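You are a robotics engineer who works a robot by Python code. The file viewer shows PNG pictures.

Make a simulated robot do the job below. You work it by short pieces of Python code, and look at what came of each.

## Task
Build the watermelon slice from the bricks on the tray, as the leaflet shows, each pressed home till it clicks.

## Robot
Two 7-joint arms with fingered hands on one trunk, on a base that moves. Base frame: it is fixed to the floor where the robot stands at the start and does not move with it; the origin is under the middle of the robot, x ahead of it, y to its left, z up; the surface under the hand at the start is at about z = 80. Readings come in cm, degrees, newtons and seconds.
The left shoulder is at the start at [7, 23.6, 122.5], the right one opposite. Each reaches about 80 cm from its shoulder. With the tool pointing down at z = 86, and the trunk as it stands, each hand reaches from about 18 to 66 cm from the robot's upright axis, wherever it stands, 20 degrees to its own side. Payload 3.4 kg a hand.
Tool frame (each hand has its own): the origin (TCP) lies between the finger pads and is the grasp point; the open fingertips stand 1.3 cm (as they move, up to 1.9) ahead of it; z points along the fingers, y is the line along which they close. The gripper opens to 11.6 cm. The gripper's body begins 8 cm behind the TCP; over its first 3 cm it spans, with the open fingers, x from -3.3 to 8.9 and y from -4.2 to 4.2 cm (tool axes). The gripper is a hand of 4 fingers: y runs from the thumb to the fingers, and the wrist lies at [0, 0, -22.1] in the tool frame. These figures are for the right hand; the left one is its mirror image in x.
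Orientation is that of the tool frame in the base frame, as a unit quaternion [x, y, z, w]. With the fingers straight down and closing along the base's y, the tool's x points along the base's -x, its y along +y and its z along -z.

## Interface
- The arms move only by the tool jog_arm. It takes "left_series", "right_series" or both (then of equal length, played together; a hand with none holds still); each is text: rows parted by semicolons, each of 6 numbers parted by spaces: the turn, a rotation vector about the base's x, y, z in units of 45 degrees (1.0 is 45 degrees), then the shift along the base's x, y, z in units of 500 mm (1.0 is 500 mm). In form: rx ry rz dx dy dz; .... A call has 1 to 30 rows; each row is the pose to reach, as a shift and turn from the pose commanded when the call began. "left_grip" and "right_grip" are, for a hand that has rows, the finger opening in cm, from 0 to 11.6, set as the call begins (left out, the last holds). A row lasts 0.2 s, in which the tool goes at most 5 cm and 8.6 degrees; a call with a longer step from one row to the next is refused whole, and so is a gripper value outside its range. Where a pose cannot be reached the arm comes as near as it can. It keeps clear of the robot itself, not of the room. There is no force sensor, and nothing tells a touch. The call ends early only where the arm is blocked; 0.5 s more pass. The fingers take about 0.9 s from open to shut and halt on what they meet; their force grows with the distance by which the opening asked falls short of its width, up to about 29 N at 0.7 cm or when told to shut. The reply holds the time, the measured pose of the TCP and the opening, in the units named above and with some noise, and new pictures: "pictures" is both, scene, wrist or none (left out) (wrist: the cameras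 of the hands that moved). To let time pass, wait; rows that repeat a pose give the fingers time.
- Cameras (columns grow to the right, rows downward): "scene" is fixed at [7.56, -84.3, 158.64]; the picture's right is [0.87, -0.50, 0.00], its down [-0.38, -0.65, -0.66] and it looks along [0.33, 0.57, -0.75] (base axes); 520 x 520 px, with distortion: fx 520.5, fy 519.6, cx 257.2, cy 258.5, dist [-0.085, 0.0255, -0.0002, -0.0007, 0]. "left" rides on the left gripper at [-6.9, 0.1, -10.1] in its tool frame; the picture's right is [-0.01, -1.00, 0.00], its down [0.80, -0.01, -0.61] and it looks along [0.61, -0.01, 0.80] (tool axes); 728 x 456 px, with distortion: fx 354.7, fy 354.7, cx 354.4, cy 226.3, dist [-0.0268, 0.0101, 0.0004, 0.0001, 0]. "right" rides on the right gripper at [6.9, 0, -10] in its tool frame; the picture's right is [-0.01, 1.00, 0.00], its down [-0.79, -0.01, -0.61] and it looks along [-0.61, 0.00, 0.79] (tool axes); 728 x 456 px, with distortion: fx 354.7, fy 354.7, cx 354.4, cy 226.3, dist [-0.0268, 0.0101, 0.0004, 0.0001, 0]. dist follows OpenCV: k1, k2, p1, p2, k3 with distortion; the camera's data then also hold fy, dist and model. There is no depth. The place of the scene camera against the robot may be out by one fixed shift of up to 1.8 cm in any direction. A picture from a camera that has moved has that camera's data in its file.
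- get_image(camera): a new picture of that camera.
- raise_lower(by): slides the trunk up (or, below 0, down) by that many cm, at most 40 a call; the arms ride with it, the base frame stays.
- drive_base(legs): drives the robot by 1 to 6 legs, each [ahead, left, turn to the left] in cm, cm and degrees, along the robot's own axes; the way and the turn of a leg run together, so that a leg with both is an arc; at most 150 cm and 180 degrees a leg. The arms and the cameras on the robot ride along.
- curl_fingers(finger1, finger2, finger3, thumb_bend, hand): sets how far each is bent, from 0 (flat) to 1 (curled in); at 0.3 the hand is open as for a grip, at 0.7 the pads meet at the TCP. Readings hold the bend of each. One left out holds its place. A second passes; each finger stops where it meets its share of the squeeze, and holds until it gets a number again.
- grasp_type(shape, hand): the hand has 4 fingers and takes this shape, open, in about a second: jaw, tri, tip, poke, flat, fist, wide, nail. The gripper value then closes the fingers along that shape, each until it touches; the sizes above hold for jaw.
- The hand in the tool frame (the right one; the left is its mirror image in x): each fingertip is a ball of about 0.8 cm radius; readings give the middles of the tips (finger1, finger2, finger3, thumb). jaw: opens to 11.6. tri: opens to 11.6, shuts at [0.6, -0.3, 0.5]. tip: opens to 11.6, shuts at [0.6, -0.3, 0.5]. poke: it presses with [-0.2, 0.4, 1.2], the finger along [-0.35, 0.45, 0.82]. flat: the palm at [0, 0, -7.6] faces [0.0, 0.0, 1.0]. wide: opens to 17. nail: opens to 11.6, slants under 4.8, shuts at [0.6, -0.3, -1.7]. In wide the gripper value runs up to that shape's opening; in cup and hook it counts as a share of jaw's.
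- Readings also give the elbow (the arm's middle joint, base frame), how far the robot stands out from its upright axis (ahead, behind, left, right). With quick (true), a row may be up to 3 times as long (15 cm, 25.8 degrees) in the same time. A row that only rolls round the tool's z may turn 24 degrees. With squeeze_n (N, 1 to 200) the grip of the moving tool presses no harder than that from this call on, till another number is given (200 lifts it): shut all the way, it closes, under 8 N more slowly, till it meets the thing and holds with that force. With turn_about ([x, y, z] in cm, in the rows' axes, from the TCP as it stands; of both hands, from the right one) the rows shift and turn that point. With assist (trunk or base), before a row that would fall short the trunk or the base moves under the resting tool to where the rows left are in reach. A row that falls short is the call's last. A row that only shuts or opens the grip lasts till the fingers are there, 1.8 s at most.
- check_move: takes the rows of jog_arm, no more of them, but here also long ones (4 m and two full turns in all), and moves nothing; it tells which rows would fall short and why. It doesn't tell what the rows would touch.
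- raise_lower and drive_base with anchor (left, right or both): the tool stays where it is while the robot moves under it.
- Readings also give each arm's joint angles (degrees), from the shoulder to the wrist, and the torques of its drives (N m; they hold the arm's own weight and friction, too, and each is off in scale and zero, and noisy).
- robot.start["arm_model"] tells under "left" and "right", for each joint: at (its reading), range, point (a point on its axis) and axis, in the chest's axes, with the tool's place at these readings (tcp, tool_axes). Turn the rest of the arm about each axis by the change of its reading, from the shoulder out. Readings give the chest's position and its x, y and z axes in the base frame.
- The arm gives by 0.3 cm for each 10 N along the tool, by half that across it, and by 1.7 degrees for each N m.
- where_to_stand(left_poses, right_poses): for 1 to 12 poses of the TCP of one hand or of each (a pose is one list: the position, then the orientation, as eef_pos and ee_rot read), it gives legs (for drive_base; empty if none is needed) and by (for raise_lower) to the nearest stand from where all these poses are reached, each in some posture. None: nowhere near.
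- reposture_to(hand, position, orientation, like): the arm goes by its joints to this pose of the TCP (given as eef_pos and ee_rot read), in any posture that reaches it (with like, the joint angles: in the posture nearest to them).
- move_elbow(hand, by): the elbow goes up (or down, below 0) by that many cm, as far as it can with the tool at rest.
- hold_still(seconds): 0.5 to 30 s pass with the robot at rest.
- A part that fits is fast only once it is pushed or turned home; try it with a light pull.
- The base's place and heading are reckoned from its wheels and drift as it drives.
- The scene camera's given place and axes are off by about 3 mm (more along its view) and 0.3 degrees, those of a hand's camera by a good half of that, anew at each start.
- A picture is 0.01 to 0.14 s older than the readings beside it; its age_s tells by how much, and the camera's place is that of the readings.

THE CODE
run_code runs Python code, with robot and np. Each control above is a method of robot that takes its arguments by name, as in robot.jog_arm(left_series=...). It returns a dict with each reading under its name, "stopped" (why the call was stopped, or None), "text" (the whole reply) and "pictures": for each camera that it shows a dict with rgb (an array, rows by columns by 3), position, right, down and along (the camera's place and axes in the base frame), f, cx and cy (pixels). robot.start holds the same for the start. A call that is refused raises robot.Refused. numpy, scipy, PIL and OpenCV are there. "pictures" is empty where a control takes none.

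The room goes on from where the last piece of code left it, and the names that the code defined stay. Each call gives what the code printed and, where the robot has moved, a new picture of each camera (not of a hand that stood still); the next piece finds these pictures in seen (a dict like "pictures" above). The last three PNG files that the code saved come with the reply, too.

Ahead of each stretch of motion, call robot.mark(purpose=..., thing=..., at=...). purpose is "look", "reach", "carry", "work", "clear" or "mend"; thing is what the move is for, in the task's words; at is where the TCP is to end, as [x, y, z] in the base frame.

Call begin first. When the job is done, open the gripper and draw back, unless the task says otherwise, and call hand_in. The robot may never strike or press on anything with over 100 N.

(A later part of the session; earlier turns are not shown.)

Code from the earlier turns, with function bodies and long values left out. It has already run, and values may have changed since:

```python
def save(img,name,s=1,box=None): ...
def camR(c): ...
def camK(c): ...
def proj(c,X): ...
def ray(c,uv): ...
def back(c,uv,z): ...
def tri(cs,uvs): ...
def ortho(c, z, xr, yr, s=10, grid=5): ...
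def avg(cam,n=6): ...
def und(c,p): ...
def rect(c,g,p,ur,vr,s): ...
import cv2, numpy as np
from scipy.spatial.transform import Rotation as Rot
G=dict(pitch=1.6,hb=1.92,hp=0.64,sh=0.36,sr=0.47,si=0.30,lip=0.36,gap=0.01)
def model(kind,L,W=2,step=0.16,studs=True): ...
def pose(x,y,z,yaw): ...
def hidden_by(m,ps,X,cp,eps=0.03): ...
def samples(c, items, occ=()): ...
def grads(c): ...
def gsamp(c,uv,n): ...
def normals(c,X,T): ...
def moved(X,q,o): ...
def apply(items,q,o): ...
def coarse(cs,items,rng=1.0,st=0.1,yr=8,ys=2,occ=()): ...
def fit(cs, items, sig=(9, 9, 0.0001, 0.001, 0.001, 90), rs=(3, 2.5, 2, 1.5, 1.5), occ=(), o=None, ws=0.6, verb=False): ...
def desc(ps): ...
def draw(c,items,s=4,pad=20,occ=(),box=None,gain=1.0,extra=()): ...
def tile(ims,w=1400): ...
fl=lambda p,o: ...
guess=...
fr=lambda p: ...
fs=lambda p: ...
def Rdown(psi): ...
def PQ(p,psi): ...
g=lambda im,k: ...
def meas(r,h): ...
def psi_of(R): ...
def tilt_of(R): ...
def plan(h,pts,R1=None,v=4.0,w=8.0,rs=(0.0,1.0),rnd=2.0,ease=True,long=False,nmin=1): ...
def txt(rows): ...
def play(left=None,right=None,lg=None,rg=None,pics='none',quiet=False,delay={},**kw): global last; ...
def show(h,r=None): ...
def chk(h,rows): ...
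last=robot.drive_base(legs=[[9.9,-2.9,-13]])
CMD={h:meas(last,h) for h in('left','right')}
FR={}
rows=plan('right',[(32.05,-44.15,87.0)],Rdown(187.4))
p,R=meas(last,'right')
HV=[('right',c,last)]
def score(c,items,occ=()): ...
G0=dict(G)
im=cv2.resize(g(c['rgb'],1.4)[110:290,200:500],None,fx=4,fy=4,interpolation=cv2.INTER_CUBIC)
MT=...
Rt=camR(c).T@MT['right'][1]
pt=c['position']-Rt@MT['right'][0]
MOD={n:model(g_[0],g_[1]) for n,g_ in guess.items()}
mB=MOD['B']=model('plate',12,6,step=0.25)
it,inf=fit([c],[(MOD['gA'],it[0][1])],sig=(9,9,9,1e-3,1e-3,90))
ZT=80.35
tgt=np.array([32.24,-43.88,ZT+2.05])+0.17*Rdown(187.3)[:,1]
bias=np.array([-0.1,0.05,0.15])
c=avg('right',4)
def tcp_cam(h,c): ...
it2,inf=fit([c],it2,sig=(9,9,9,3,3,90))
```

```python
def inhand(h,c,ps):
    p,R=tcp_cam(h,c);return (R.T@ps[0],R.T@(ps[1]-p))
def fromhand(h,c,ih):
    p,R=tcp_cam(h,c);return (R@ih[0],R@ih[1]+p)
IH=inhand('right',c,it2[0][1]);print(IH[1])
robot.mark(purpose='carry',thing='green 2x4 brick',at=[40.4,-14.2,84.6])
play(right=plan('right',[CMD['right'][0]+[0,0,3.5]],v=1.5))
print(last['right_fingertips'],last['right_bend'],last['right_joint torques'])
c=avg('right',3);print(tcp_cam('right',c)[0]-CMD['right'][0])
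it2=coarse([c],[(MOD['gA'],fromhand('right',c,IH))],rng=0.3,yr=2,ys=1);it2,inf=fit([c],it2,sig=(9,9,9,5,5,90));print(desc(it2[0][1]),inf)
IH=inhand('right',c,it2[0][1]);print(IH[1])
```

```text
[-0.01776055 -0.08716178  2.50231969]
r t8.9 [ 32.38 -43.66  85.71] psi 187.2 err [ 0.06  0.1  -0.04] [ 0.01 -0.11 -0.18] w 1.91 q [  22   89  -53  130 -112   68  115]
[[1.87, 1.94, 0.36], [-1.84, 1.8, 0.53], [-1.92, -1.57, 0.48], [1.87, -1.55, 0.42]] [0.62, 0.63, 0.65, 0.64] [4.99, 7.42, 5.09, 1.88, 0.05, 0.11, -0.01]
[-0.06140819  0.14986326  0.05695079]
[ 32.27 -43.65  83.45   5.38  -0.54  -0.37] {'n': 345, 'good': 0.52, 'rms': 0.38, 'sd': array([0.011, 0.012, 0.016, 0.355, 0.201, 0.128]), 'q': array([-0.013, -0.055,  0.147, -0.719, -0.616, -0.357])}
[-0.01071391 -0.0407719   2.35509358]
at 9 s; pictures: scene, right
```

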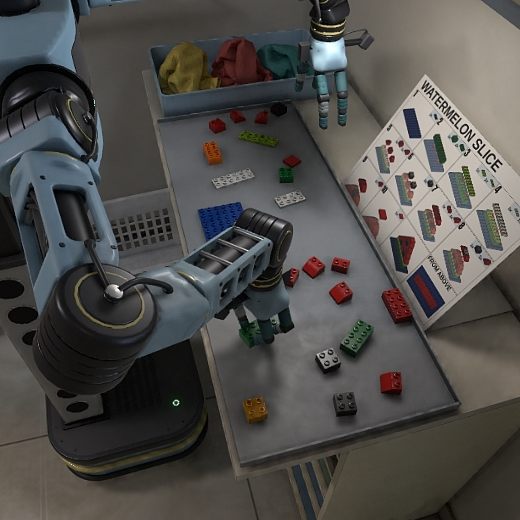

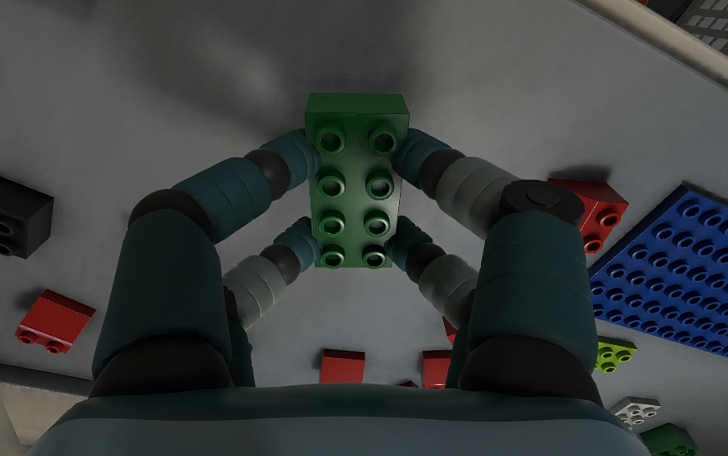

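```python
def tipsdraw(h,c,r,box=(240,80,480,290),s=5,off=(0,-0.19,0),items=()):
    im=draw(c,items,s=s,box=box,gain=1.5) if items else cv2.resize(g(c['rgb'],1.5)[box[1]:box[3],box[0]:box[2]],None,fx=s,fy=s,interpolation=cv2.INTER_CUBIC)
    pt,Rt=tcp_cam(h,c)
    for f in r[h+'_fingertips']:
        X=pt+Rt@(np.array(f)+off);d=X-c['position'];d/=np.linalg.norm(d);a=np.cross(d,[0,0,1]);a/=np.linalg.norm(a);b=np.cross(d,a)
        for t in np.arange(0,6.28,0.15):
            u=(proj(c,X+0.8*(a*np.cos(t)+b*np.sin(t)))-box[:2]+.5)*s-.5;cv2.circle(im,tuple(int(round(x)) for x in u),1,(255,80,80),-1)
    return im
save(tipsdraw('right',c,last,items=it2),'a.png')
s=avg('scene',4);save(g(s['rgb'],1.5),'b.png',10,(220,280,320,365))
```

```text
at 9 s; pictures: a.png, b.png
```

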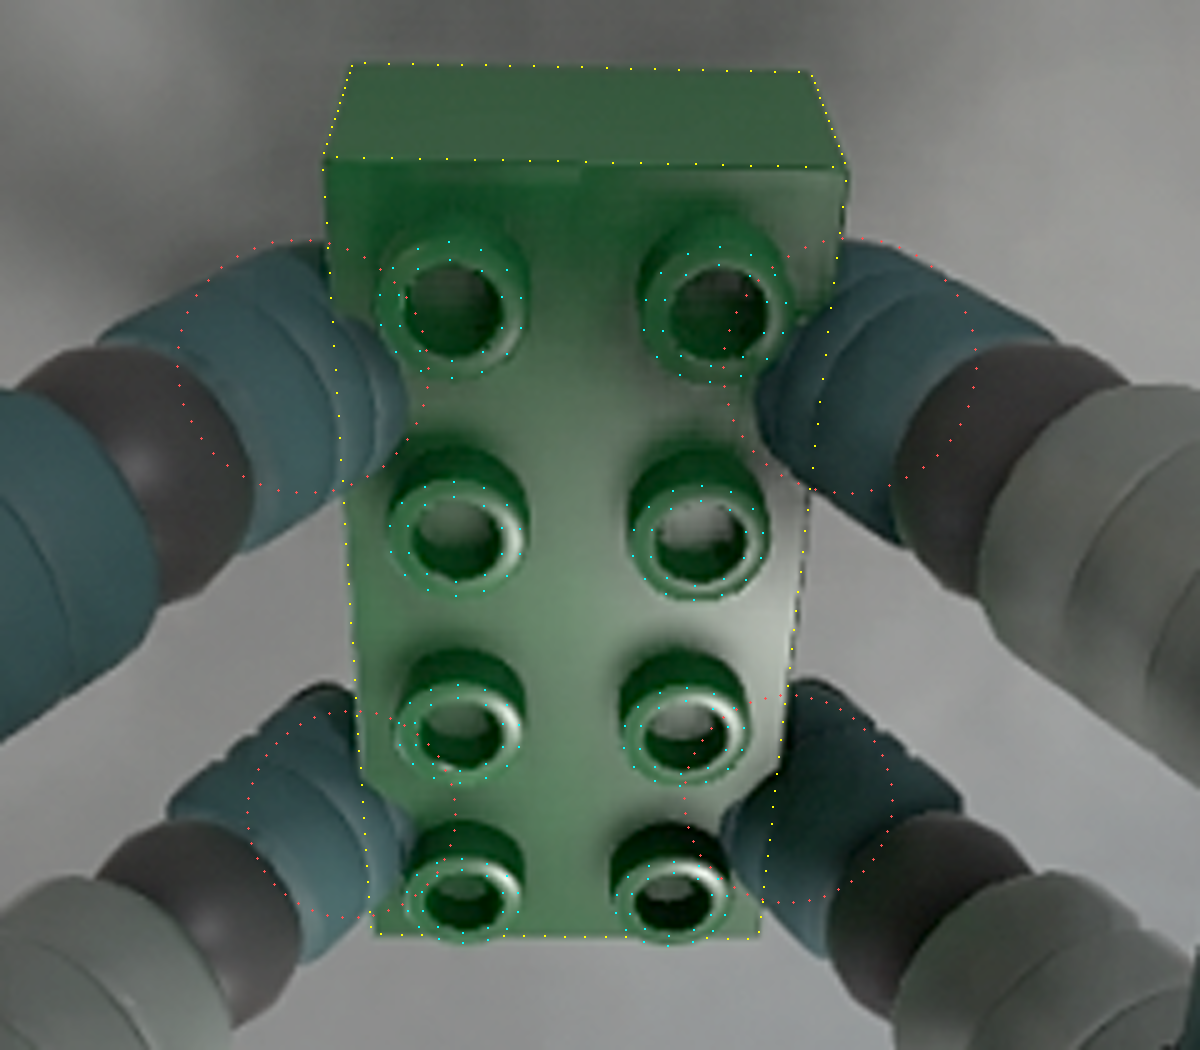

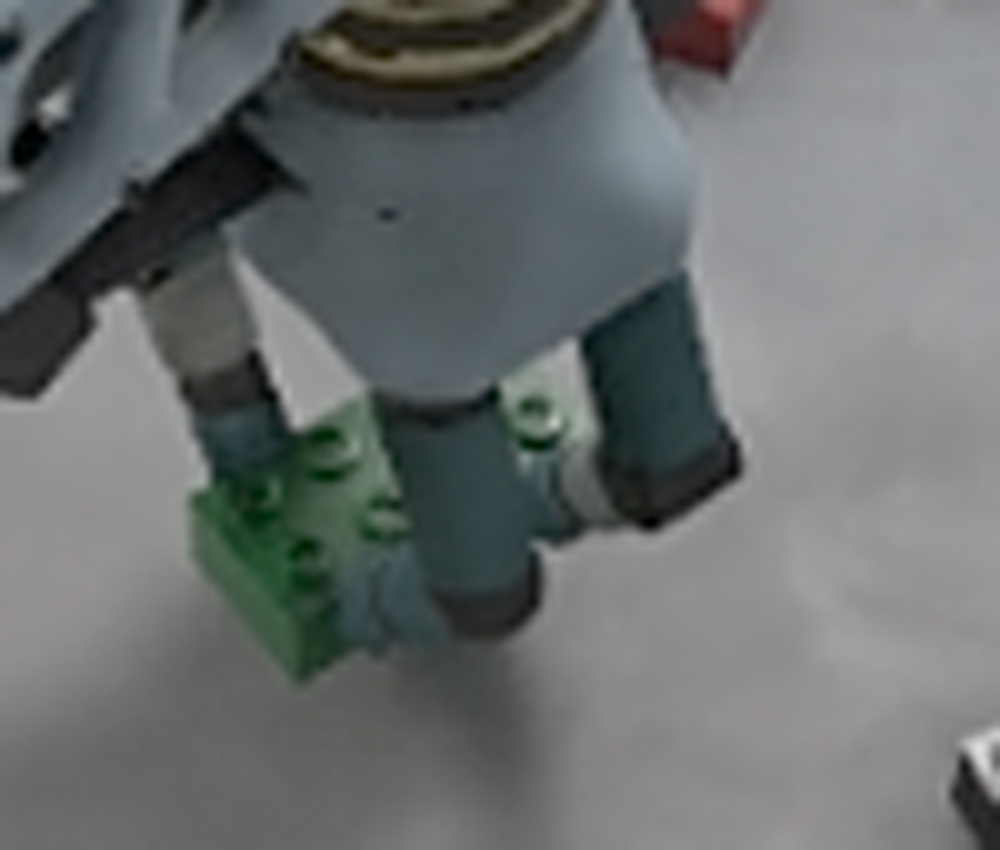

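```python
p0=CMD['right'][0]
rows=plan('right',[p0+[0.8,3,1.3],(40.2,-16,87.0),(40.55,-14.2,84.65)],Rdown(257.0),rs=(0,0.9),v=3.5);print(len(rows),chk('right',rows)[:200])
play(right=rows)
print(last['right_fingertips'],last['right_joint torques'])
c=avg('right',4);print(tcp_cam('right',c)[0]-CMD['right'][0]);HV.append(('right',c,last))
```

```text
12 every row is in reach
right fingertips at the last pose, as now bent (base frame): [[38.2, -15.6, 84.3], [39.2, -11.9, 84.2], [42.5, -12.7, 84.3], [41.5, -16.3, 84.3]]
r t11.9 [ 40.45 -14.27  84.87] psi 257.1 err [-0.1  -0.07  0.22] [ 0.29 -0.36  0.09] w 1.91 q [  44   25  -76  115 -131   99   81]
[[1.87, 1.94, 0.36], [-1.84, 1.8, 0.53], [-1.92, -1.57, 0.48], [1.87, -1.55, 0.42]] [8.95, -1.27, 4.58, 4.09, -0.09, 0.07, 0.05]
[-0.04675473 -0.04444161  0.29941184]
at 12 s; pictures: scene, right
```

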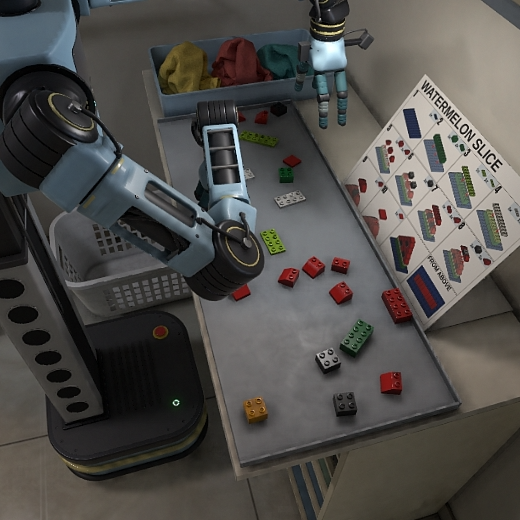

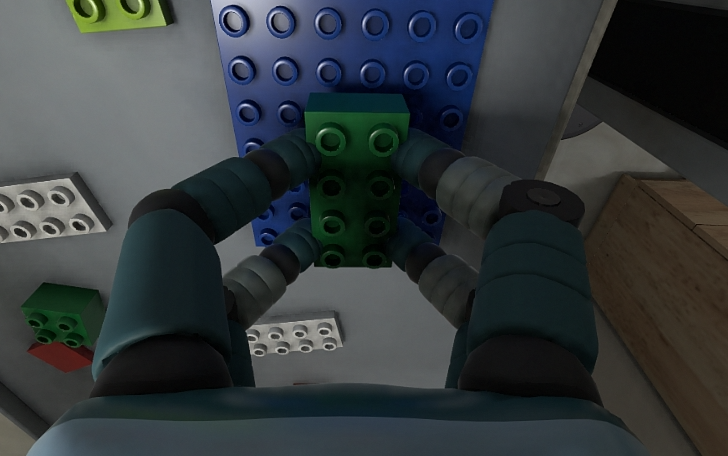

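```python
MT['left']=(np.array([-6.75,0.12,-10.07]),np.array([[-0.009,-1,-0.0015],[0.796,-0.0063,-0.6052],[0.6051,-0.0065,0.7961]]))
def addmask(h,c,r):
    pt,Rt=tcp_cam(h,c);M=np.zeros(c['rgb'].shape[:2],np.uint8);M[380:]=1
    for f in r[h+'_fingertips']:
        f=np.array(f)+OFF[h];sg=np.sign(f[1]) if abs(f[1])>0.3 else 1;x=np.sign(f[0])*1.9
        ky=sg*(4.2+0.28*(abs(f[1])-1.8));ch=[(f,0.92),(np.array([f[0]*.4+x*.6,ky,-2.6]),1.1),(np.array([x,sg*3.0,-7.0]),1.2)]
        for (a,ra),(b,rb) in zip(ch[:-1],ch[1:]):
            for s in np.linspace(0,1,14):
                X=pt+Rt@(a+(b-a)*s);z=(X-c['position'])@c['along'];u=proj(c,X)
                if z>1: cv2.circle(M,(int(u[0]),int(u[1])),int((ra+(rb-ra)*s)*c['f']/z),1,-1)
    c['mask']=M>0;return c
OFF={'right':np.array([0,-0.19,0]),'left':np.zeros(3)}
addmask('right',c,last)
hb=coarse([c],[(MOD['gA'],fromhand('right',c,IH))],rng=0.2,yr=1,ys=1);hb,inf=fit([c],hb,sig=(9,9,9,5,5,90));print('held',desc(hb[0][1]),inf)
IH=inhand('right',c,hb[0][1]);print(IH[1])
pb=coarse([c],[(mB,pose(39.3,-18.8,80.25,-105))],rng=0.7,st=0.07,yr=2,ys=0.5,occ=hb)
for sg in ((9,9,9,1e-3,1e-3,90),(9,9,9,5,5,90)):
    pb,inf=fit([c],pb,sig=sg,occ=hb,o=(40,-16,81));print('plate',desc(pb[0][1]),inf)
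save(draw(c,pb+hb,s=4,box=(200,0,510,280),gain=1.5),'a.png')
im=c['rgb'].copy();im[c['mask']]//=3;im[...,0][c['mask']]+=60;save(im,'b.png')
```

```text
held [ 40.56 -14.26  82.62  75.05  -0.42  -1.26] {'n': 244, 'good': 0.53, 'rms': 0.34, 'sd': array([0.016, 0.013, 0.018, 0.212, 0.431, 0.21 ]), 'q': array([ 0.001, -0.026,  0.022, -0.546, -0.527, -0.185])}
[ 0.0139084  -0.04770966  2.33266083]
plate [  39.66  -18.45   80.29 -105.14    0.      0.  ] {'n': 527, 'good': 0.4, 'rms': 0.43, 'sd': array([0.004, 0.005, 0.013, 0.001, 0.001, 0.061]), 'q': array([ 0.02 ,  0.   ,  0.036, -0.   , -0.   , -0.137])}
plate [  39.66  -18.45   80.29 -105.12   -0.06    0.28] {'n': 526, 'good': 0.39, 'rms': 0.42, 'sd': array([0.005, 0.006, 0.013, 0.198, 0.189, 0.063]), 'q': array([-0.005, -0.   ,  0.004, -0.136, -0.258,  0.014])}
at 12 s; pictures: a.png, b.png
```

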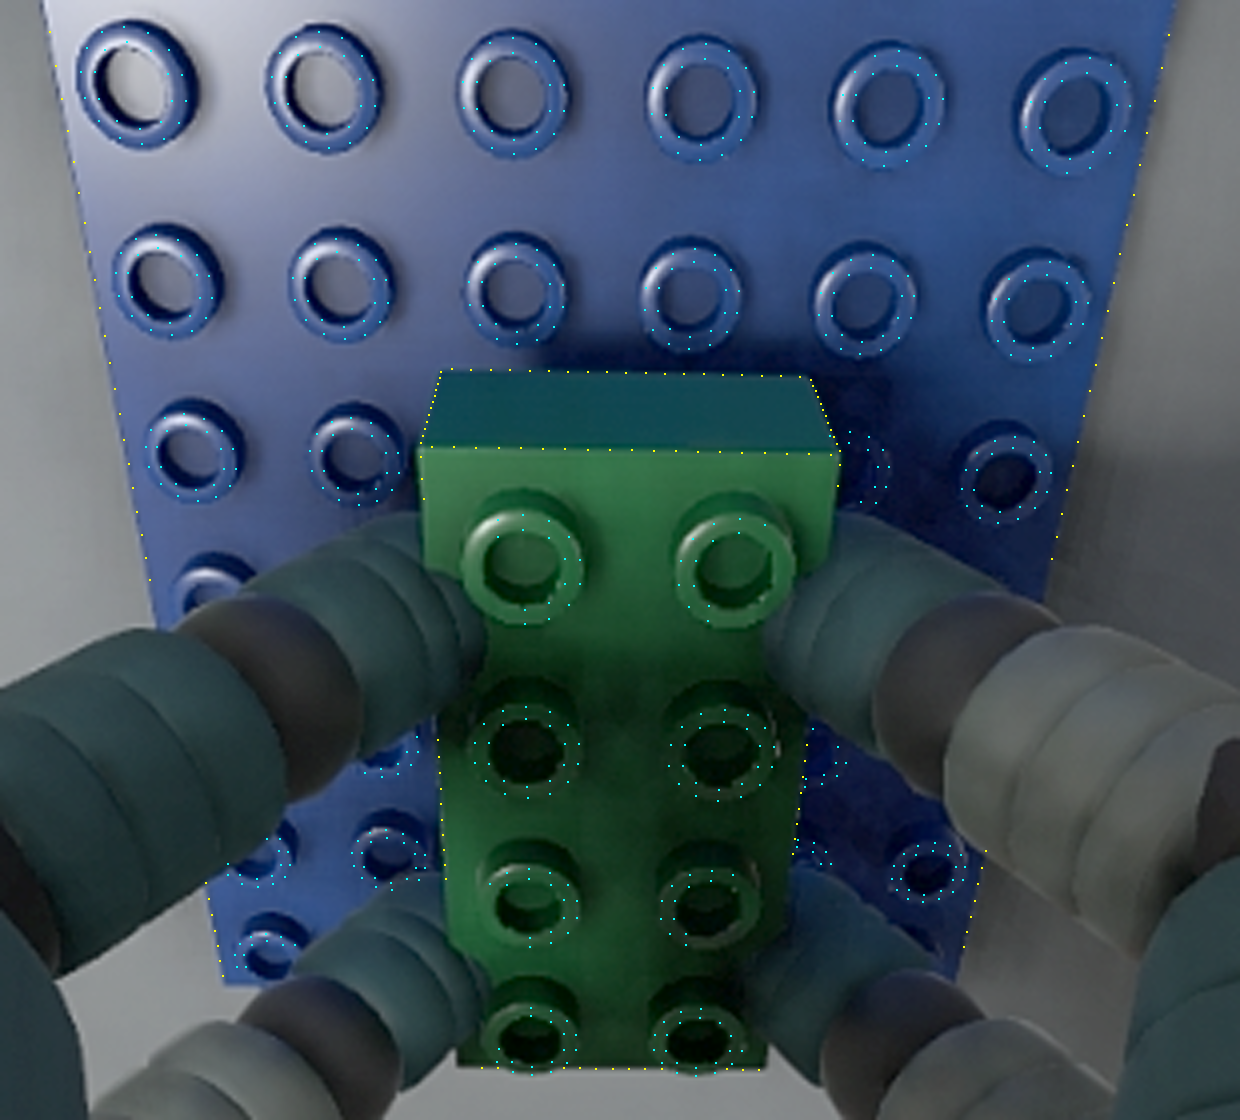

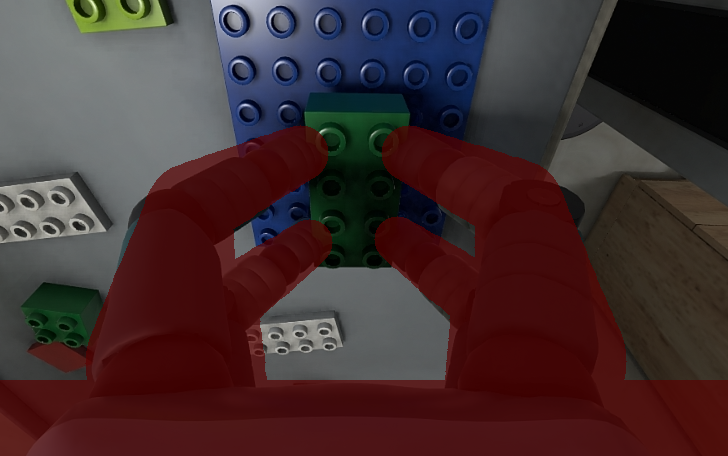

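```python
G.update(sr=0.455,si=0.32)
MOD={n:model(g_[0],g_[1]) for n,g_ in guess.items()};mB=MOD['B']=model('plate',12,6,step=0.2)
hb_,hp_=1.92,0.64
z1=hp_;z2=z1+hb_;z3=z2+hp_;z4=z3+hp_;z5=z4+hb_;z6=z5+hb_;z7=z6+hb_;z8=z7+hb_
SLOT={'gA':(-3,z1,0)}   # centre in studs along the plate, height of the underside, turn
BUILT=[]
PB={'right':pb[0][1]}
def slot(B,n):
    R,t=B;x,z,a=SLOT[n];return (R@Rot.from_euler('z',a,degrees=True).as_matrix(),t+R@np.array([x*1.6,0,z]))
def wall(B): return [(mB,B)]+[(MOD[n],slot(B,n)) for n in BUILT]
def offs(B,n,ps):
    R,t=slot(B,n);d=(ps[1]-t)@B[0];Q=ps[0]
    if MOD[n]['kind']!='slope':
        ks=(0,90,180,270) if MOD[n]['L']==2 else (0,180)
        Q=max((ps[0]@Rot.from_euler('z',k,degrees=True).as_matrix() for k in ks),key=lambda q:np.trace(R.T@q))
    return d,np.degrees(Rot.from_matrix(Q@R.T).as_rotvec())@B[0]
def look(h,n,rng=0.3,hrng=0.2,nimg=3,pic=True,hsig=(9,9,9,5,5,90),zs=9):
    global c,hb,pb,IH,DD
    c=avg(h,nimg);addmask(h,c,last)
    hb=[(MOD[n],fromhand(h,c,IH))]
    if hrng: hb=coarse([c],hb,rng=hrng,st=0.05,yr=2,ys=1)
    hb,i1=fit([c],hb,sig=hsig);IH=inhand(h,c,hb[0][1])
    pb=coarse([c],wall(PB[h]),rng=rng,st=0.06,yr=1,ys=0.5,occ=hb)
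    pb,i2=fit([c],pb,sig=(9,9,zs,.15,.15,90),occ=hb,o=slot(PB[h],n)[1]);PB[h]=pb[0][1]
    DD=offs(PB[h],n,hb[0][1])
    print(' held',IH[1].round(2),i1['good'],'| plate',desc(PB[h]),i2['good'],i2['n'],'| OFF along,across,up',DD[0].round(3),'rot',DD[1].round(2),'| cam-cmd',(tcp_cam(h,c)[0]-CMD[h][0]).round(2))
    if pic: save(draw(c,pb+hb,s=3,box=(200,0,510,290),gain=1.6),'a.png')
def aligned(h,up,tg=0.6,dx=0.0,dy=0.0):
    B=PB[h];d,r=DD;r=r*[tg,tg,1];Q=Rot.from_rotvec(-np.radians(B[0]@r)).as_matrix()
    o=hb[0][1][1];pt=tcp_cam(h,c)[0];p,R=CMD[h]
    return p+(Q@(pt-o)+o-pt)+B[0]@(np.array([dx,dy,up])-d),Q@R
look('right','gA',pic=False)
p,R=aligned('right',0.62);play(right=plan('right',[p],R,v=1.5))
look('right','gA')
```

```text
held [ 0.01 -0.04  2.34] 0.61 | plate [  39.68  -18.44   80.31 -105.03   -0.09    0.27] 0.48 538 | OFF along,across,up [ 0.532 -0.225  1.664] rot [0.79 0.59 0.12] | cam-cmd [-0.05 -0.04  0.3 ]
r t12.9 [ 40.74 -13.7   83.78] psi 257.1 err [-0.19  0.04  0.17] [ 0.28 -0.07  0.21] w 1.91 q [  44   23  -77  112 -132   98   80]
 held [-0.   -0.04  2.35] 0.61 | plate [  39.53  -18.4    80.22 -105.06   -0.1     0.23] 0.46 500 | OFF along,across,up [-0.042  0.006  0.464] rot [-0.16  0.29  0.22] | cam-cmd [-0.16  0.03  0.06]
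at 13 s; pictures: scene, right, a.png
```

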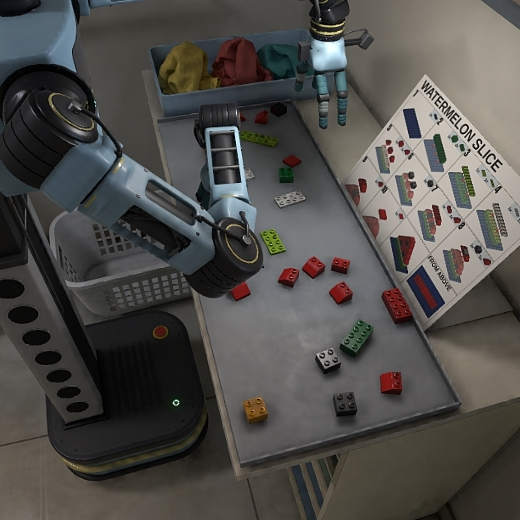

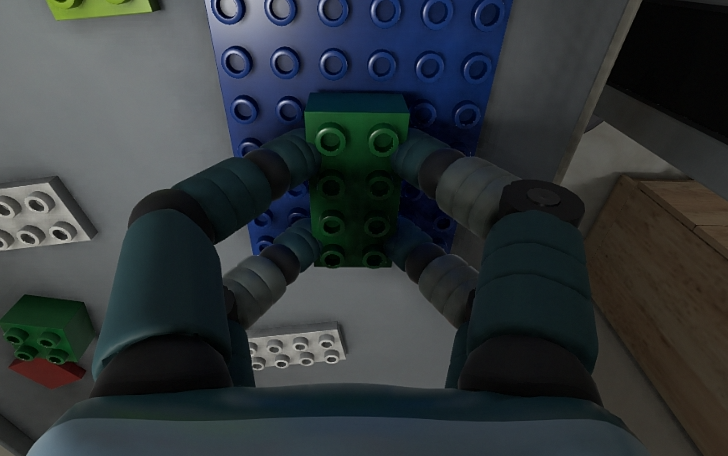

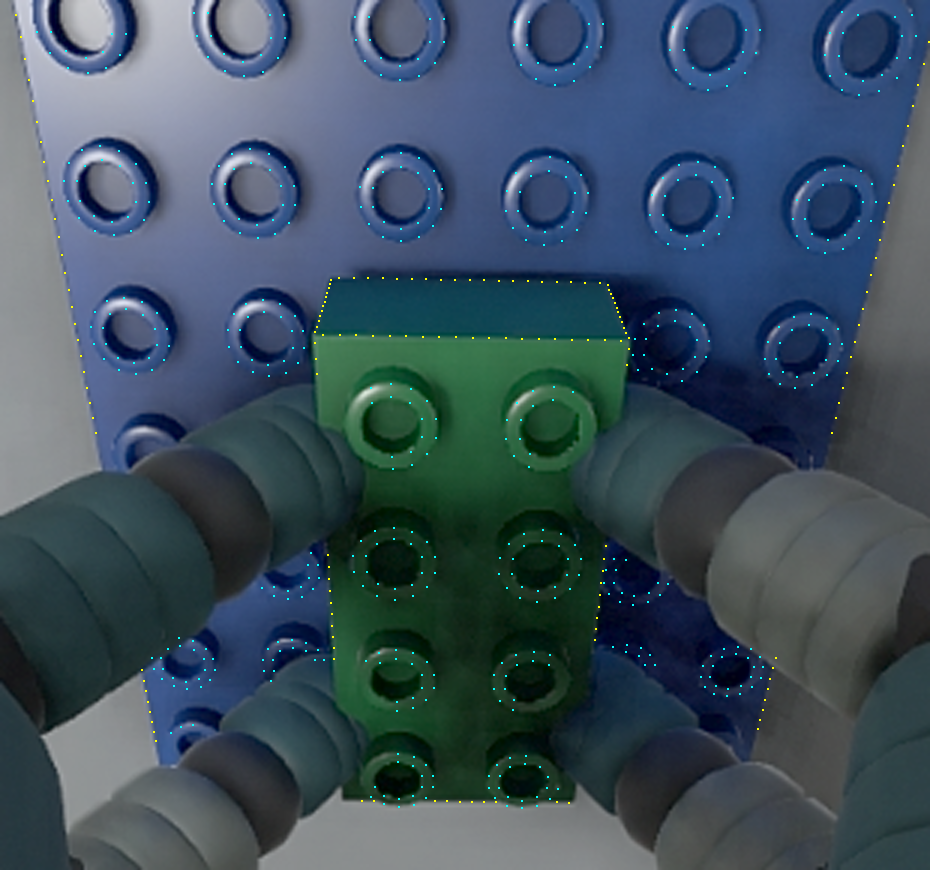

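```python
robot.mark(purpose='work',thing='green 2x4 brick',at=[40.75,-13.7,83.2])
print(last['right_joint torques'])
p,R=aligned('right',-0.5,tg=0.3);play(right=plan('right',[p],R,v=0.25,ease=False))
print(last['right_fingertips'],last['right_joint torques'])
look('right','gA')
```

```text
[8.09, -1.09, 4.61, 3.87, -0.08, -0.01, 0.01]
r t14.0 [ 40.93 -13.59  83.17] psi 256.9 err [0.01 0.19 0.53] [ 0.53 -0.06  0.27] w 1.92 q [  43   23  -77  110 -132   97   80]
[[1.87, 1.94, 0.36], [-1.84, 1.8, 0.53], [-1.92, -1.57, 0.48], [1.87, -1.55, 0.42]] [6.87, -0.19, 2.89, 1.69, -0.51, -0.2, -0.03]
 held [ 0.11 -0.01  2.06] 0.57 | plate [  39.56  -18.32   80.31 -104.94   -0.1     0.22] 0.47 481 | OFF along,across,up [-0.028 -0.009  0.268] rot [ 0.07 -0.46  0.07] | cam-cmd [-0.1   0.23  0.63]
at 14 s; pictures: scene, right, a.png
```

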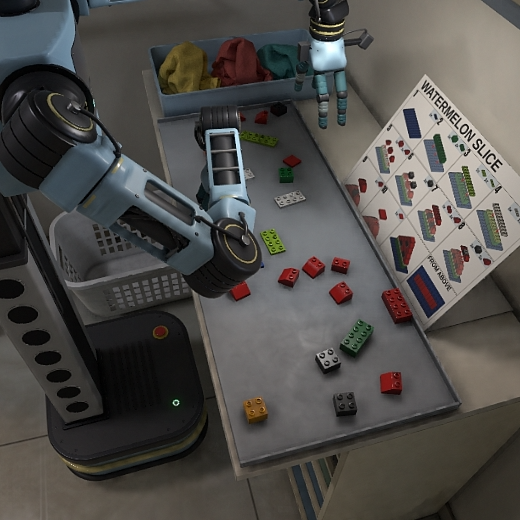

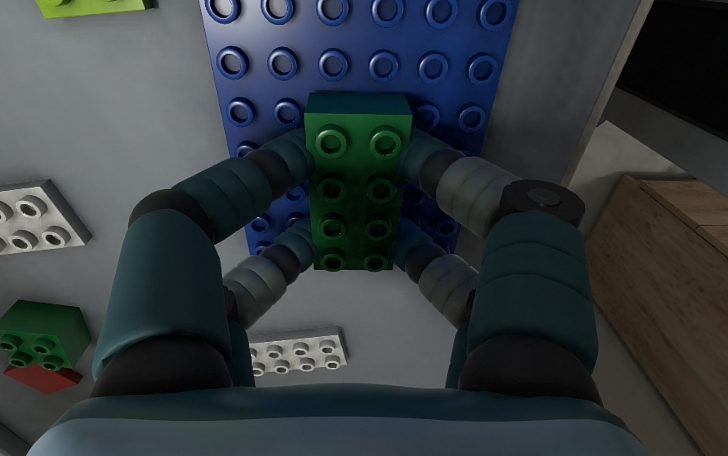

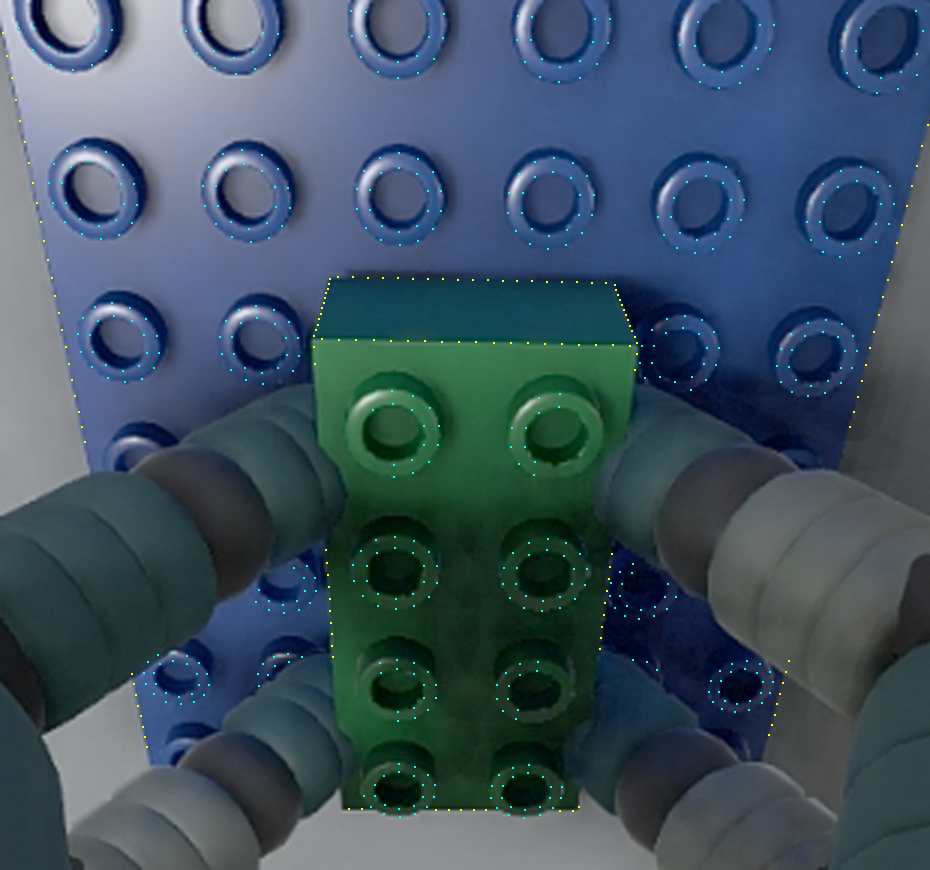

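```python
play(right=plan('right',[CMD['right'][0]+[0,0,-0.7]],v=0.25,ease=False))
print(last['right_fingertips'],last['right_joint torques'])
look('right','gA')
```

```text
r t15.0 [ 40.9  -13.7   82.85] psi 256.9 err [-0.02  0.08  0.91] [ 0.73 -0.49  0.27] w 1.94 q [  43   23  -77  110 -133   96   80]
[[1.87, 1.94, 0.36], [-1.88, 1.82, 0.4], [-1.92, -1.57, 0.48], [1.87, -1.55, 0.42]] [2.65, 1.32, -0.66, -0.83, -0.24, -0.39, 0.14]
 held [ 0.06 -0.02  1.75] 0.61 | plate [  39.61  -18.38   80.26 -105.12   -0.14    0.23] 0.43 485 | OFF along,across,up [-0.033 -0.001  0.287] rot [ 0.02  2.92 -0.06] | cam-cmd [-0.05  0.12  0.98]
at 15 s; pictures: scene, a.png
```

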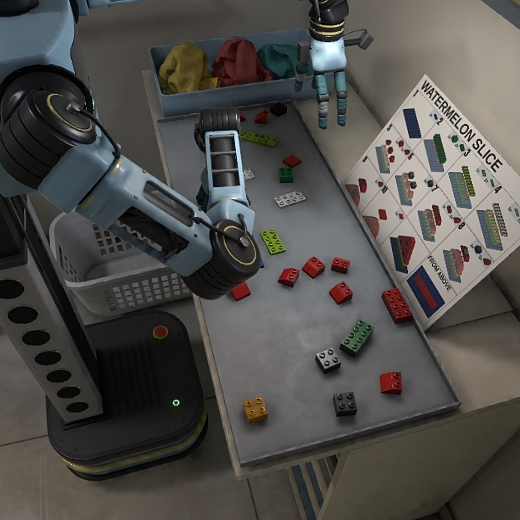

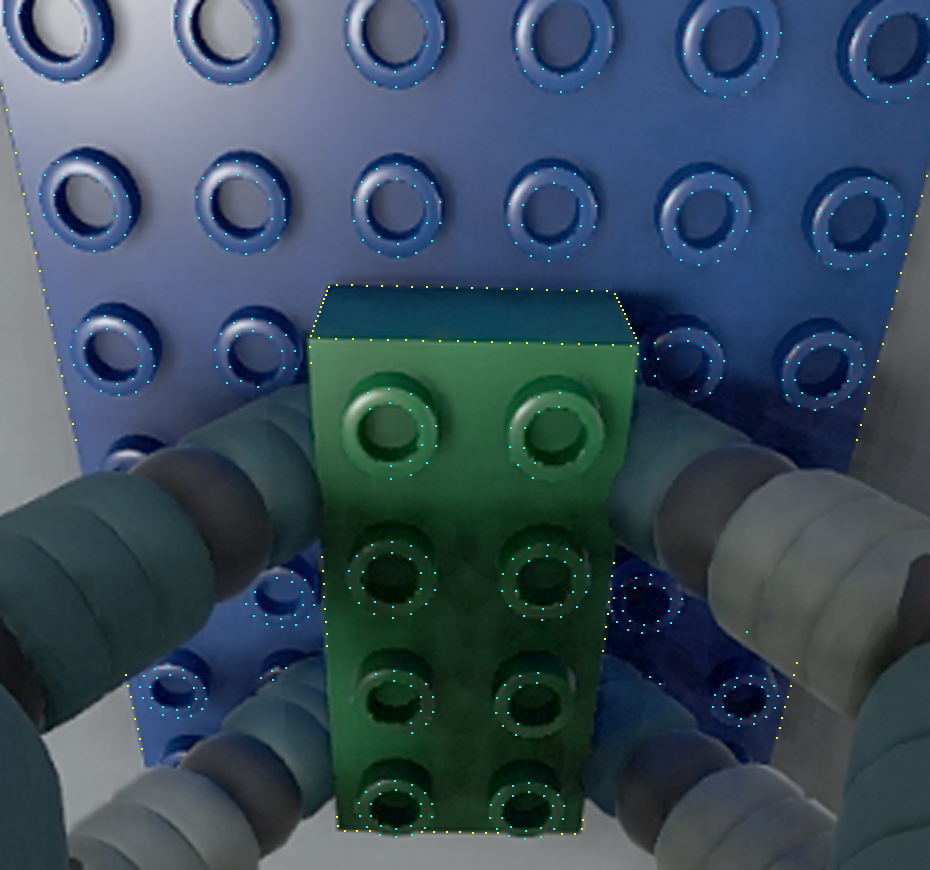

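```python
p0=CMD['right'][0]
dz=np.array([0.6,0.85,0.9,1.4,2.4,3.2,3.5])
rows=np.zeros((len(dz),6));rows[:,5]=dz/50
play(right=rows,rg=4.6)
print(last['right_fingertips'],last['right_joint torques'])
def look2(h,n,ps0=None,rng=0.3,pic=True,box=(200,0,510,290),s=3,zs=(0.1,)):
    global c,hb,pb,DD
    c=avg(h,3);addmask(h,c,last)
    others=[b for b in BUILT if b!=n];W=lambda B:[(mB,B)]+[(MOD[k],slot(B,k)) for k in others]
    pb=coarse([c],W(PB[h]),rng=rng,st=0.06,yr=1,ys=0.5,occ=[(MOD[n],slot(PB[h],n))])
    pb,i2=fit([c],pb,sig=(9,9,9,.2,.2,90),occ=[(MOD[n],slot(pb[0][1],n))],o=slot(PB[h],n)[1]);PB[h]=pb[0][1]
    R,t=slot(PB[h],n);best=None
    for z in zs:
        b,i1=fit([c],[(MOD[n],(R,t+[0,0,z]))],sig=(.3,.3,1,5,5,5),rs=(4,3,2.5,2,1.5,1.5),occ=pb[1:])
        if best is None or i1['good']>best[1]['good']: best=(b,i1)
    hb,i1=best;DD=offs(PB[h],n,hb[0][1])
    print(' part',i1['good'],i1['n'],'| plate',desc(PB[h]),i2['good'],i2['n'],'| OFF along,across,up',DD[0].round(3),'rot',DD[1].round(2),'| cam-cmd',(tcp_cam(h,c)[0]-CMD[h][0]).round(2))
    if pic: save(draw(c,pb+hb,s=s,box=box,gain=1.6),'a.png')
look2('right','gA',zs=(0,0.3))
```

```text
r t17.4 [ 40.89 -13.83  85.52] psi 256.5 err [-0.03 -0.05  0.08] [ 0.3   0.05 -0.15] w 4.69 q [  45   23  -75  114 -130  101   81]
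[[1.89, 3.1, 0.35], [-1.9, 3.12, 0.45], [-1.87, -3.07, 0.51], [1.87, -3.11, 0.6]] [8.19, -0.85, 4.65, 4.0, -0.03, 0.02, 0.0]
 part 0.65 349 | plate [  39.67  -18.45   80.34 -104.98   -0.14    0.18] 0.47 670 | OFF along,across,up [-0.012  0.003  0.448] rot [-1.34  5.18  0.03] | cam-cmd [-0.15 -0.03  0.19]
at 17 s; pictures: scene, right, a.png
```

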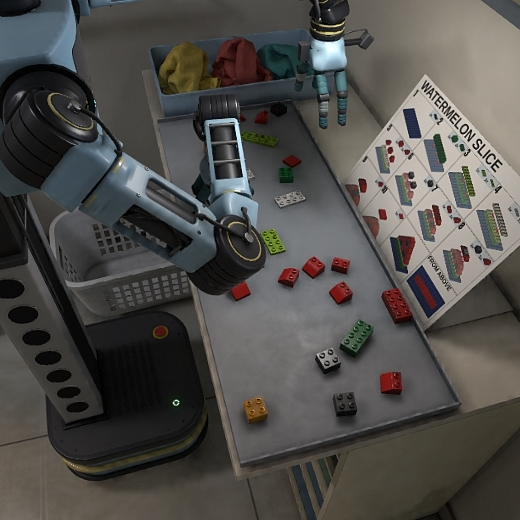

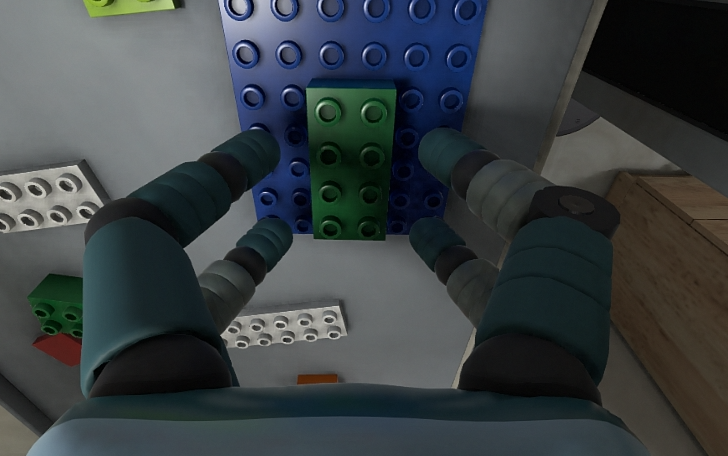

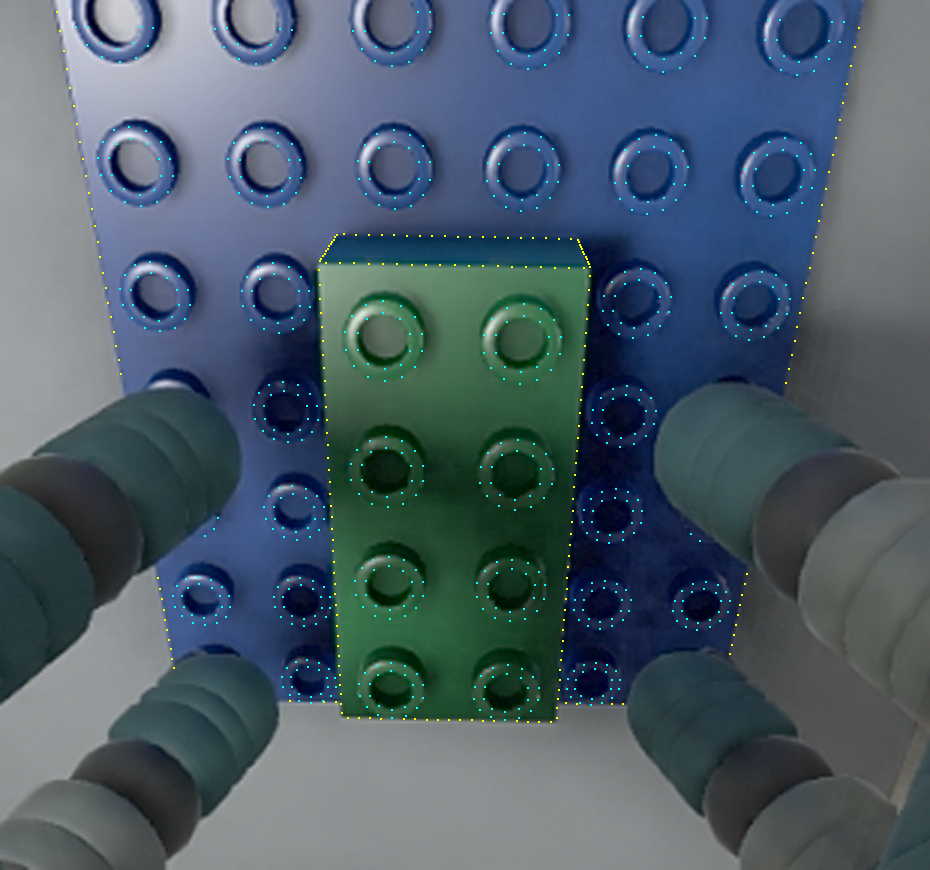

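```python
rows=np.zeros((3,6));rows[:,5]=np.array([0.2,0.25,0.25])/50
play(right=rows,rg=0)
print(last['right_fingertips'],last['right_joint torques'])
p=CMD['right'][0].copy();p[2]=83.6
play(right=plan('right',[p],v=0.35,ease=False))
print(last['right_fingertips'],last['right_joint torques'])
look2('right','gA',zs=(0,0.3))
```

```text
r t18.5 [ 40.84 -13.93  85.73] psi 256.5 err [-0.08 -0.15  0.04] [ 0.21 -0.02 -0.15] w 1.99 q [  45   23  -75  114 -130  101   81]
[[1.92, 1.73, 0.4], [-1.85, 1.73, 0.53], [-1.95, -1.79, 0.51], [1.77, -1.66, 0.5]] [8.64, -1.33, 4.68, 3.73, -0.04, 0.08, 0.02]
r t20.7 [ 41.49 -13.85  84.63] psi 256.5 err [ 0.57 -0.07  1.03] [ 0.69 -0.82 -0.15] w 0.0 q [  44   23  -76  112 -131   98   80]
[[1.84, 0.89, 0.51], [-1.87, 0.52, 0.41], [-1.9, -0.86, 0.3], [1.97, -0.48, 0.4]] [-4.09, 1.06, -5.54, -0.13, 2.37, -0.15, 0.08]
 part 0.63 178 | plate [  39.59  -18.44   80.38 -104.86   -0.19    0.14] 0.46 527 | OFF along,across,up [-0.032 -0.007 -0.015] rot [-0.05  0.19 -0.08] | cam-cmd [ 0.4  -0.11  1.16]
at 21 s; pictures: scene, right, a.png
```

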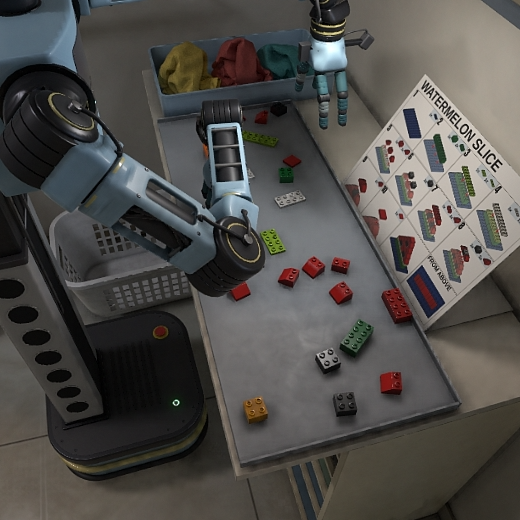

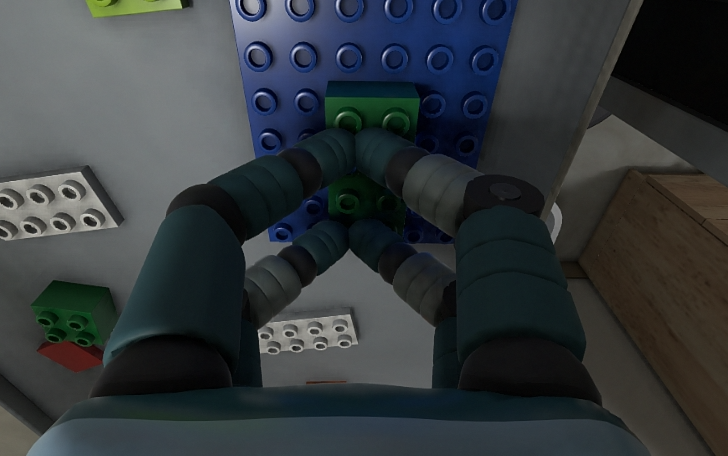

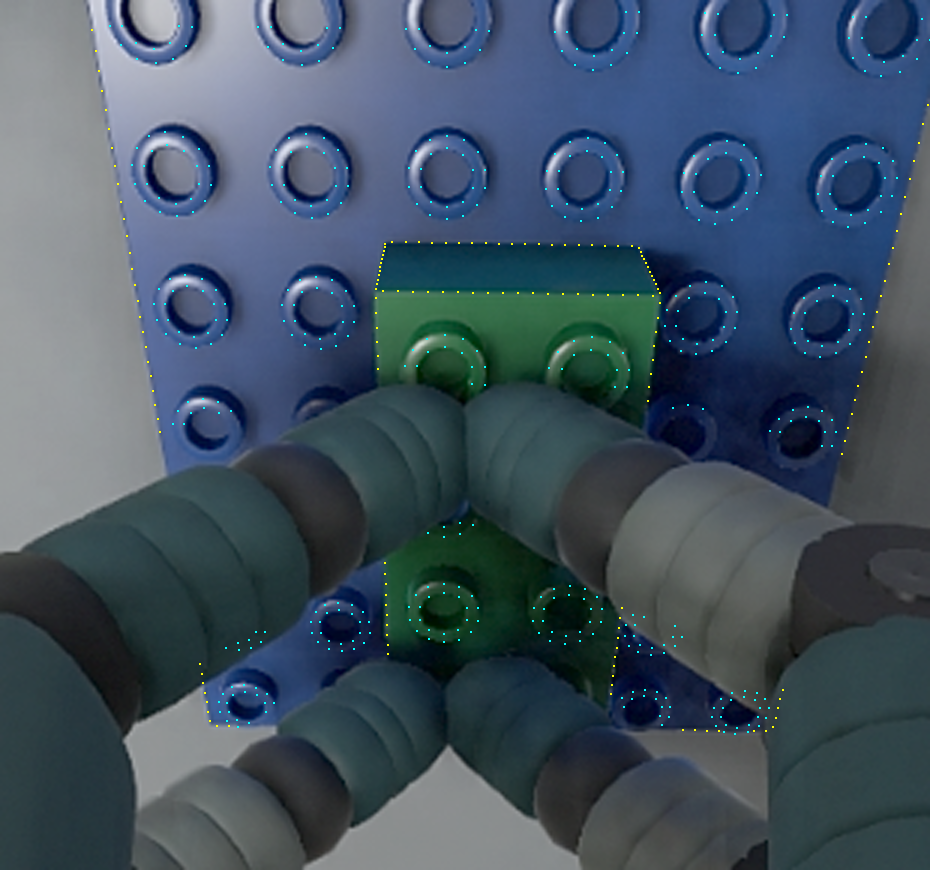

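```python
AM=robot.start['arm_model']
def fk(h,q):
    a=AM[h];T=np.eye(4);ax=[];pt=[]
    for i in range(7):
        w=np.array(a['axis'][i]);w=w/np.linalg.norm(w);p=np.array(a['point'][i])
        ax.append(T[:3,:3]@w);pt.append(T[:3,:3]@p+T[:3,3])
        R=Rot.from_rotvec(w*np.radians(q[i]-a['at'][i])).as_matrix();M=np.eye(4);M[:3,:3]=R;M[:3,3]=p-R@p;T=T@M
    return T[:3,:3]@a['tcp']+T[:3,3],T[:3,:3]@np.array(a['tool_axes']).T,np.array(ax),np.array(pt)
def wrench(h,r,tau0):
    p,R,ax,pt=fk(h,r[h+'_joint angles']);C=np.array(r['chest axes']).T
    J=np.c_[np.cross(ax,(p-pt)/100),ax];dt=np.array(r[h+'_joint torques'])-tau0
    W=1/np.array([.5,.5,.4,.3,.1,.1,.05]);A=np.vstack([J*W[:,None],np.diag([0,0,0,3,3,3.])]);f=-np.linalg.lstsq(A,np.r_[dt*W,np.zeros(6)],rcond=None)[0]
    return (C@f[:3]).round(1),(C@f[3:]).round(2)
print(wrench('right',last,[8.4,-1.1,4.65,3.85,-0.04,0.04,0.02]))
for tau in ([6.87,-0.19,2.89,1.69,-0.51,-0.2,-0.03],[2.65,1.32,-0.66,-0.83,-0.24,-0.39,0.14]):
    r=dict(last);r['right_joint torques']=tau;print(wrench('right',r,[8.4,-1.1,4.65,3.85,-0.04,0.04,0.02]))
BUILT.append('gA');SLOT.update({'g2':(0,z1,0),'gB':(3,z1,0)})
p0=CMD['right'][0]
rows=plan('right',[p0+[0,0,5.5],(46,-46,90),(47.15,-51.9,87.0)],Rdown(202.3),rs=(0.12,0.95));print(len(rows),chk('right',rows)[:200])
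robot.mark(purpose='clear',thing='green 2x4 brick',at=(p0+[0,0,3]).tolist())
play(right=plan('right',[p0+[0,0,2.2]],v=1.2,ease=False),quiet=True)
p0=CMD['right'][0]
robot.mark(purpose='reach',thing='second green 2x4 brick',at=[47.15,-51.9,87.0])
play(right=plan('right',[p0+[0,-1,3.0],(46,-46,90),(47.15,-51.9,87.0)],Rdown(202.3),rs=(0.05,0.95)),rg=5.4)
```

```text
(array([ 9.8, -4.9, 31.4]), array([-0.08,  0.03,  0.06]))
(array([-2.5, -1. ,  9.5]), array([ 0.17, -0.  , -0.05]))
(array([-1.5, -2.5, 23.7]), array([0.19, 0.03, 0.12]))
14 every row is in reach
right fingertips at the last pose, as now bent (base frame): [[45.1, -51.9, 86.6], [48.6, -50.6, 86.7], [49.2, -52.0, 86.8], [45.5, -53.0, 86.7]]
r t25.7 [ 47.24 -51.9   87.15] psi 202.4 err [0.09 0.   0.15] [ 0.18 -0.32  0.07] w 5.29 q [  43   62  -52   91 -110   85   77]
at 26 s; pictures: scene, right
```

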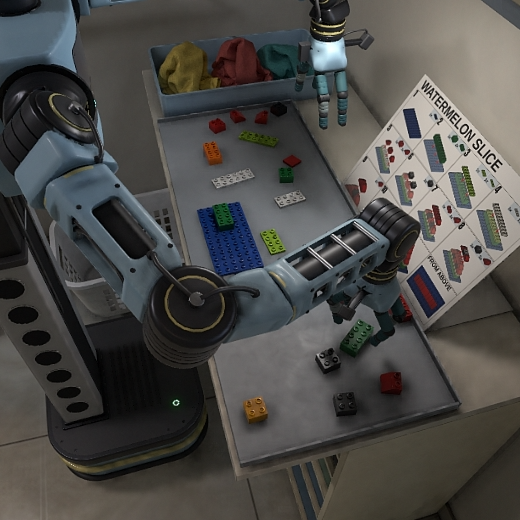

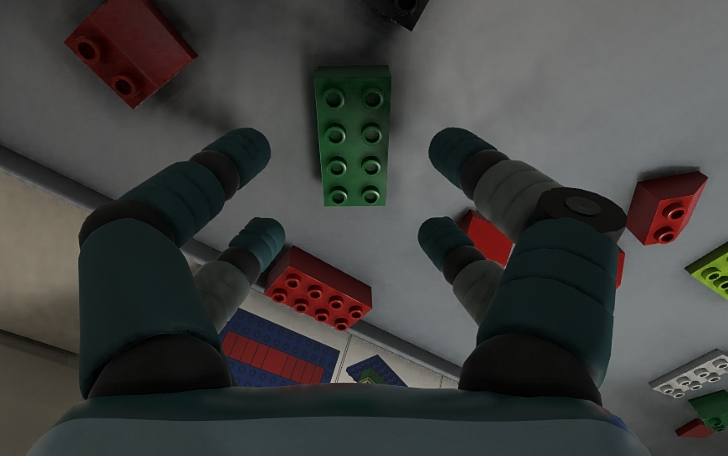

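```python
robot.mark(purpose='reach',thing='green 2x2 brick',at=[59.5,-8.0,87.0])
last=robot.grasp_type(shape='tip',hand='left')
print(last['left_fingertips'],last['left_bend'],last['left_gripper_width'],last['time_s']);show('left')
c=avg('left',1);save(c['rgb'],'a.png')
for psi in (154,244):
    rows=plan('left',[(59.5,-8.0,87.0)],Rdown(psi));print(len(rows),chk('left',rows))
```

```text
[[-1.92, 6.61, 0.58], [1.91, 6.59, 0.49], [1.87, -6.6, 0.56], [-1.9, -6.58, 0.53]] [0.3, 0.3, 0.3, 0.3] 11.6 26.6
l t26.6 [ 61.48 -15.85 104.93] psi 166.9 err [ 0.07 -0.11  0.04] [0. 0. 0.] w 11.6 q [ 90   7 -80  65 -94  99 -33]
8 every row is in reach
left fingertips at the last pose, as now bent (base frame): [[64.1, -2.9, 86.5], [60.6, -1.2, 86.5], [54.8, -13.1, 86.5], [58.3, -14.7, 86.5]]
11 every row is in reach
left fingertips at the last pose, as now bent (base frame): [[54.4, -3.4, 86.5], [52.7, -6.8, 86.5], [64.5, -12.6, 86.5], [66.2, -9.2, 86.5]]
at 27 s; pictures: scene, a.png
```

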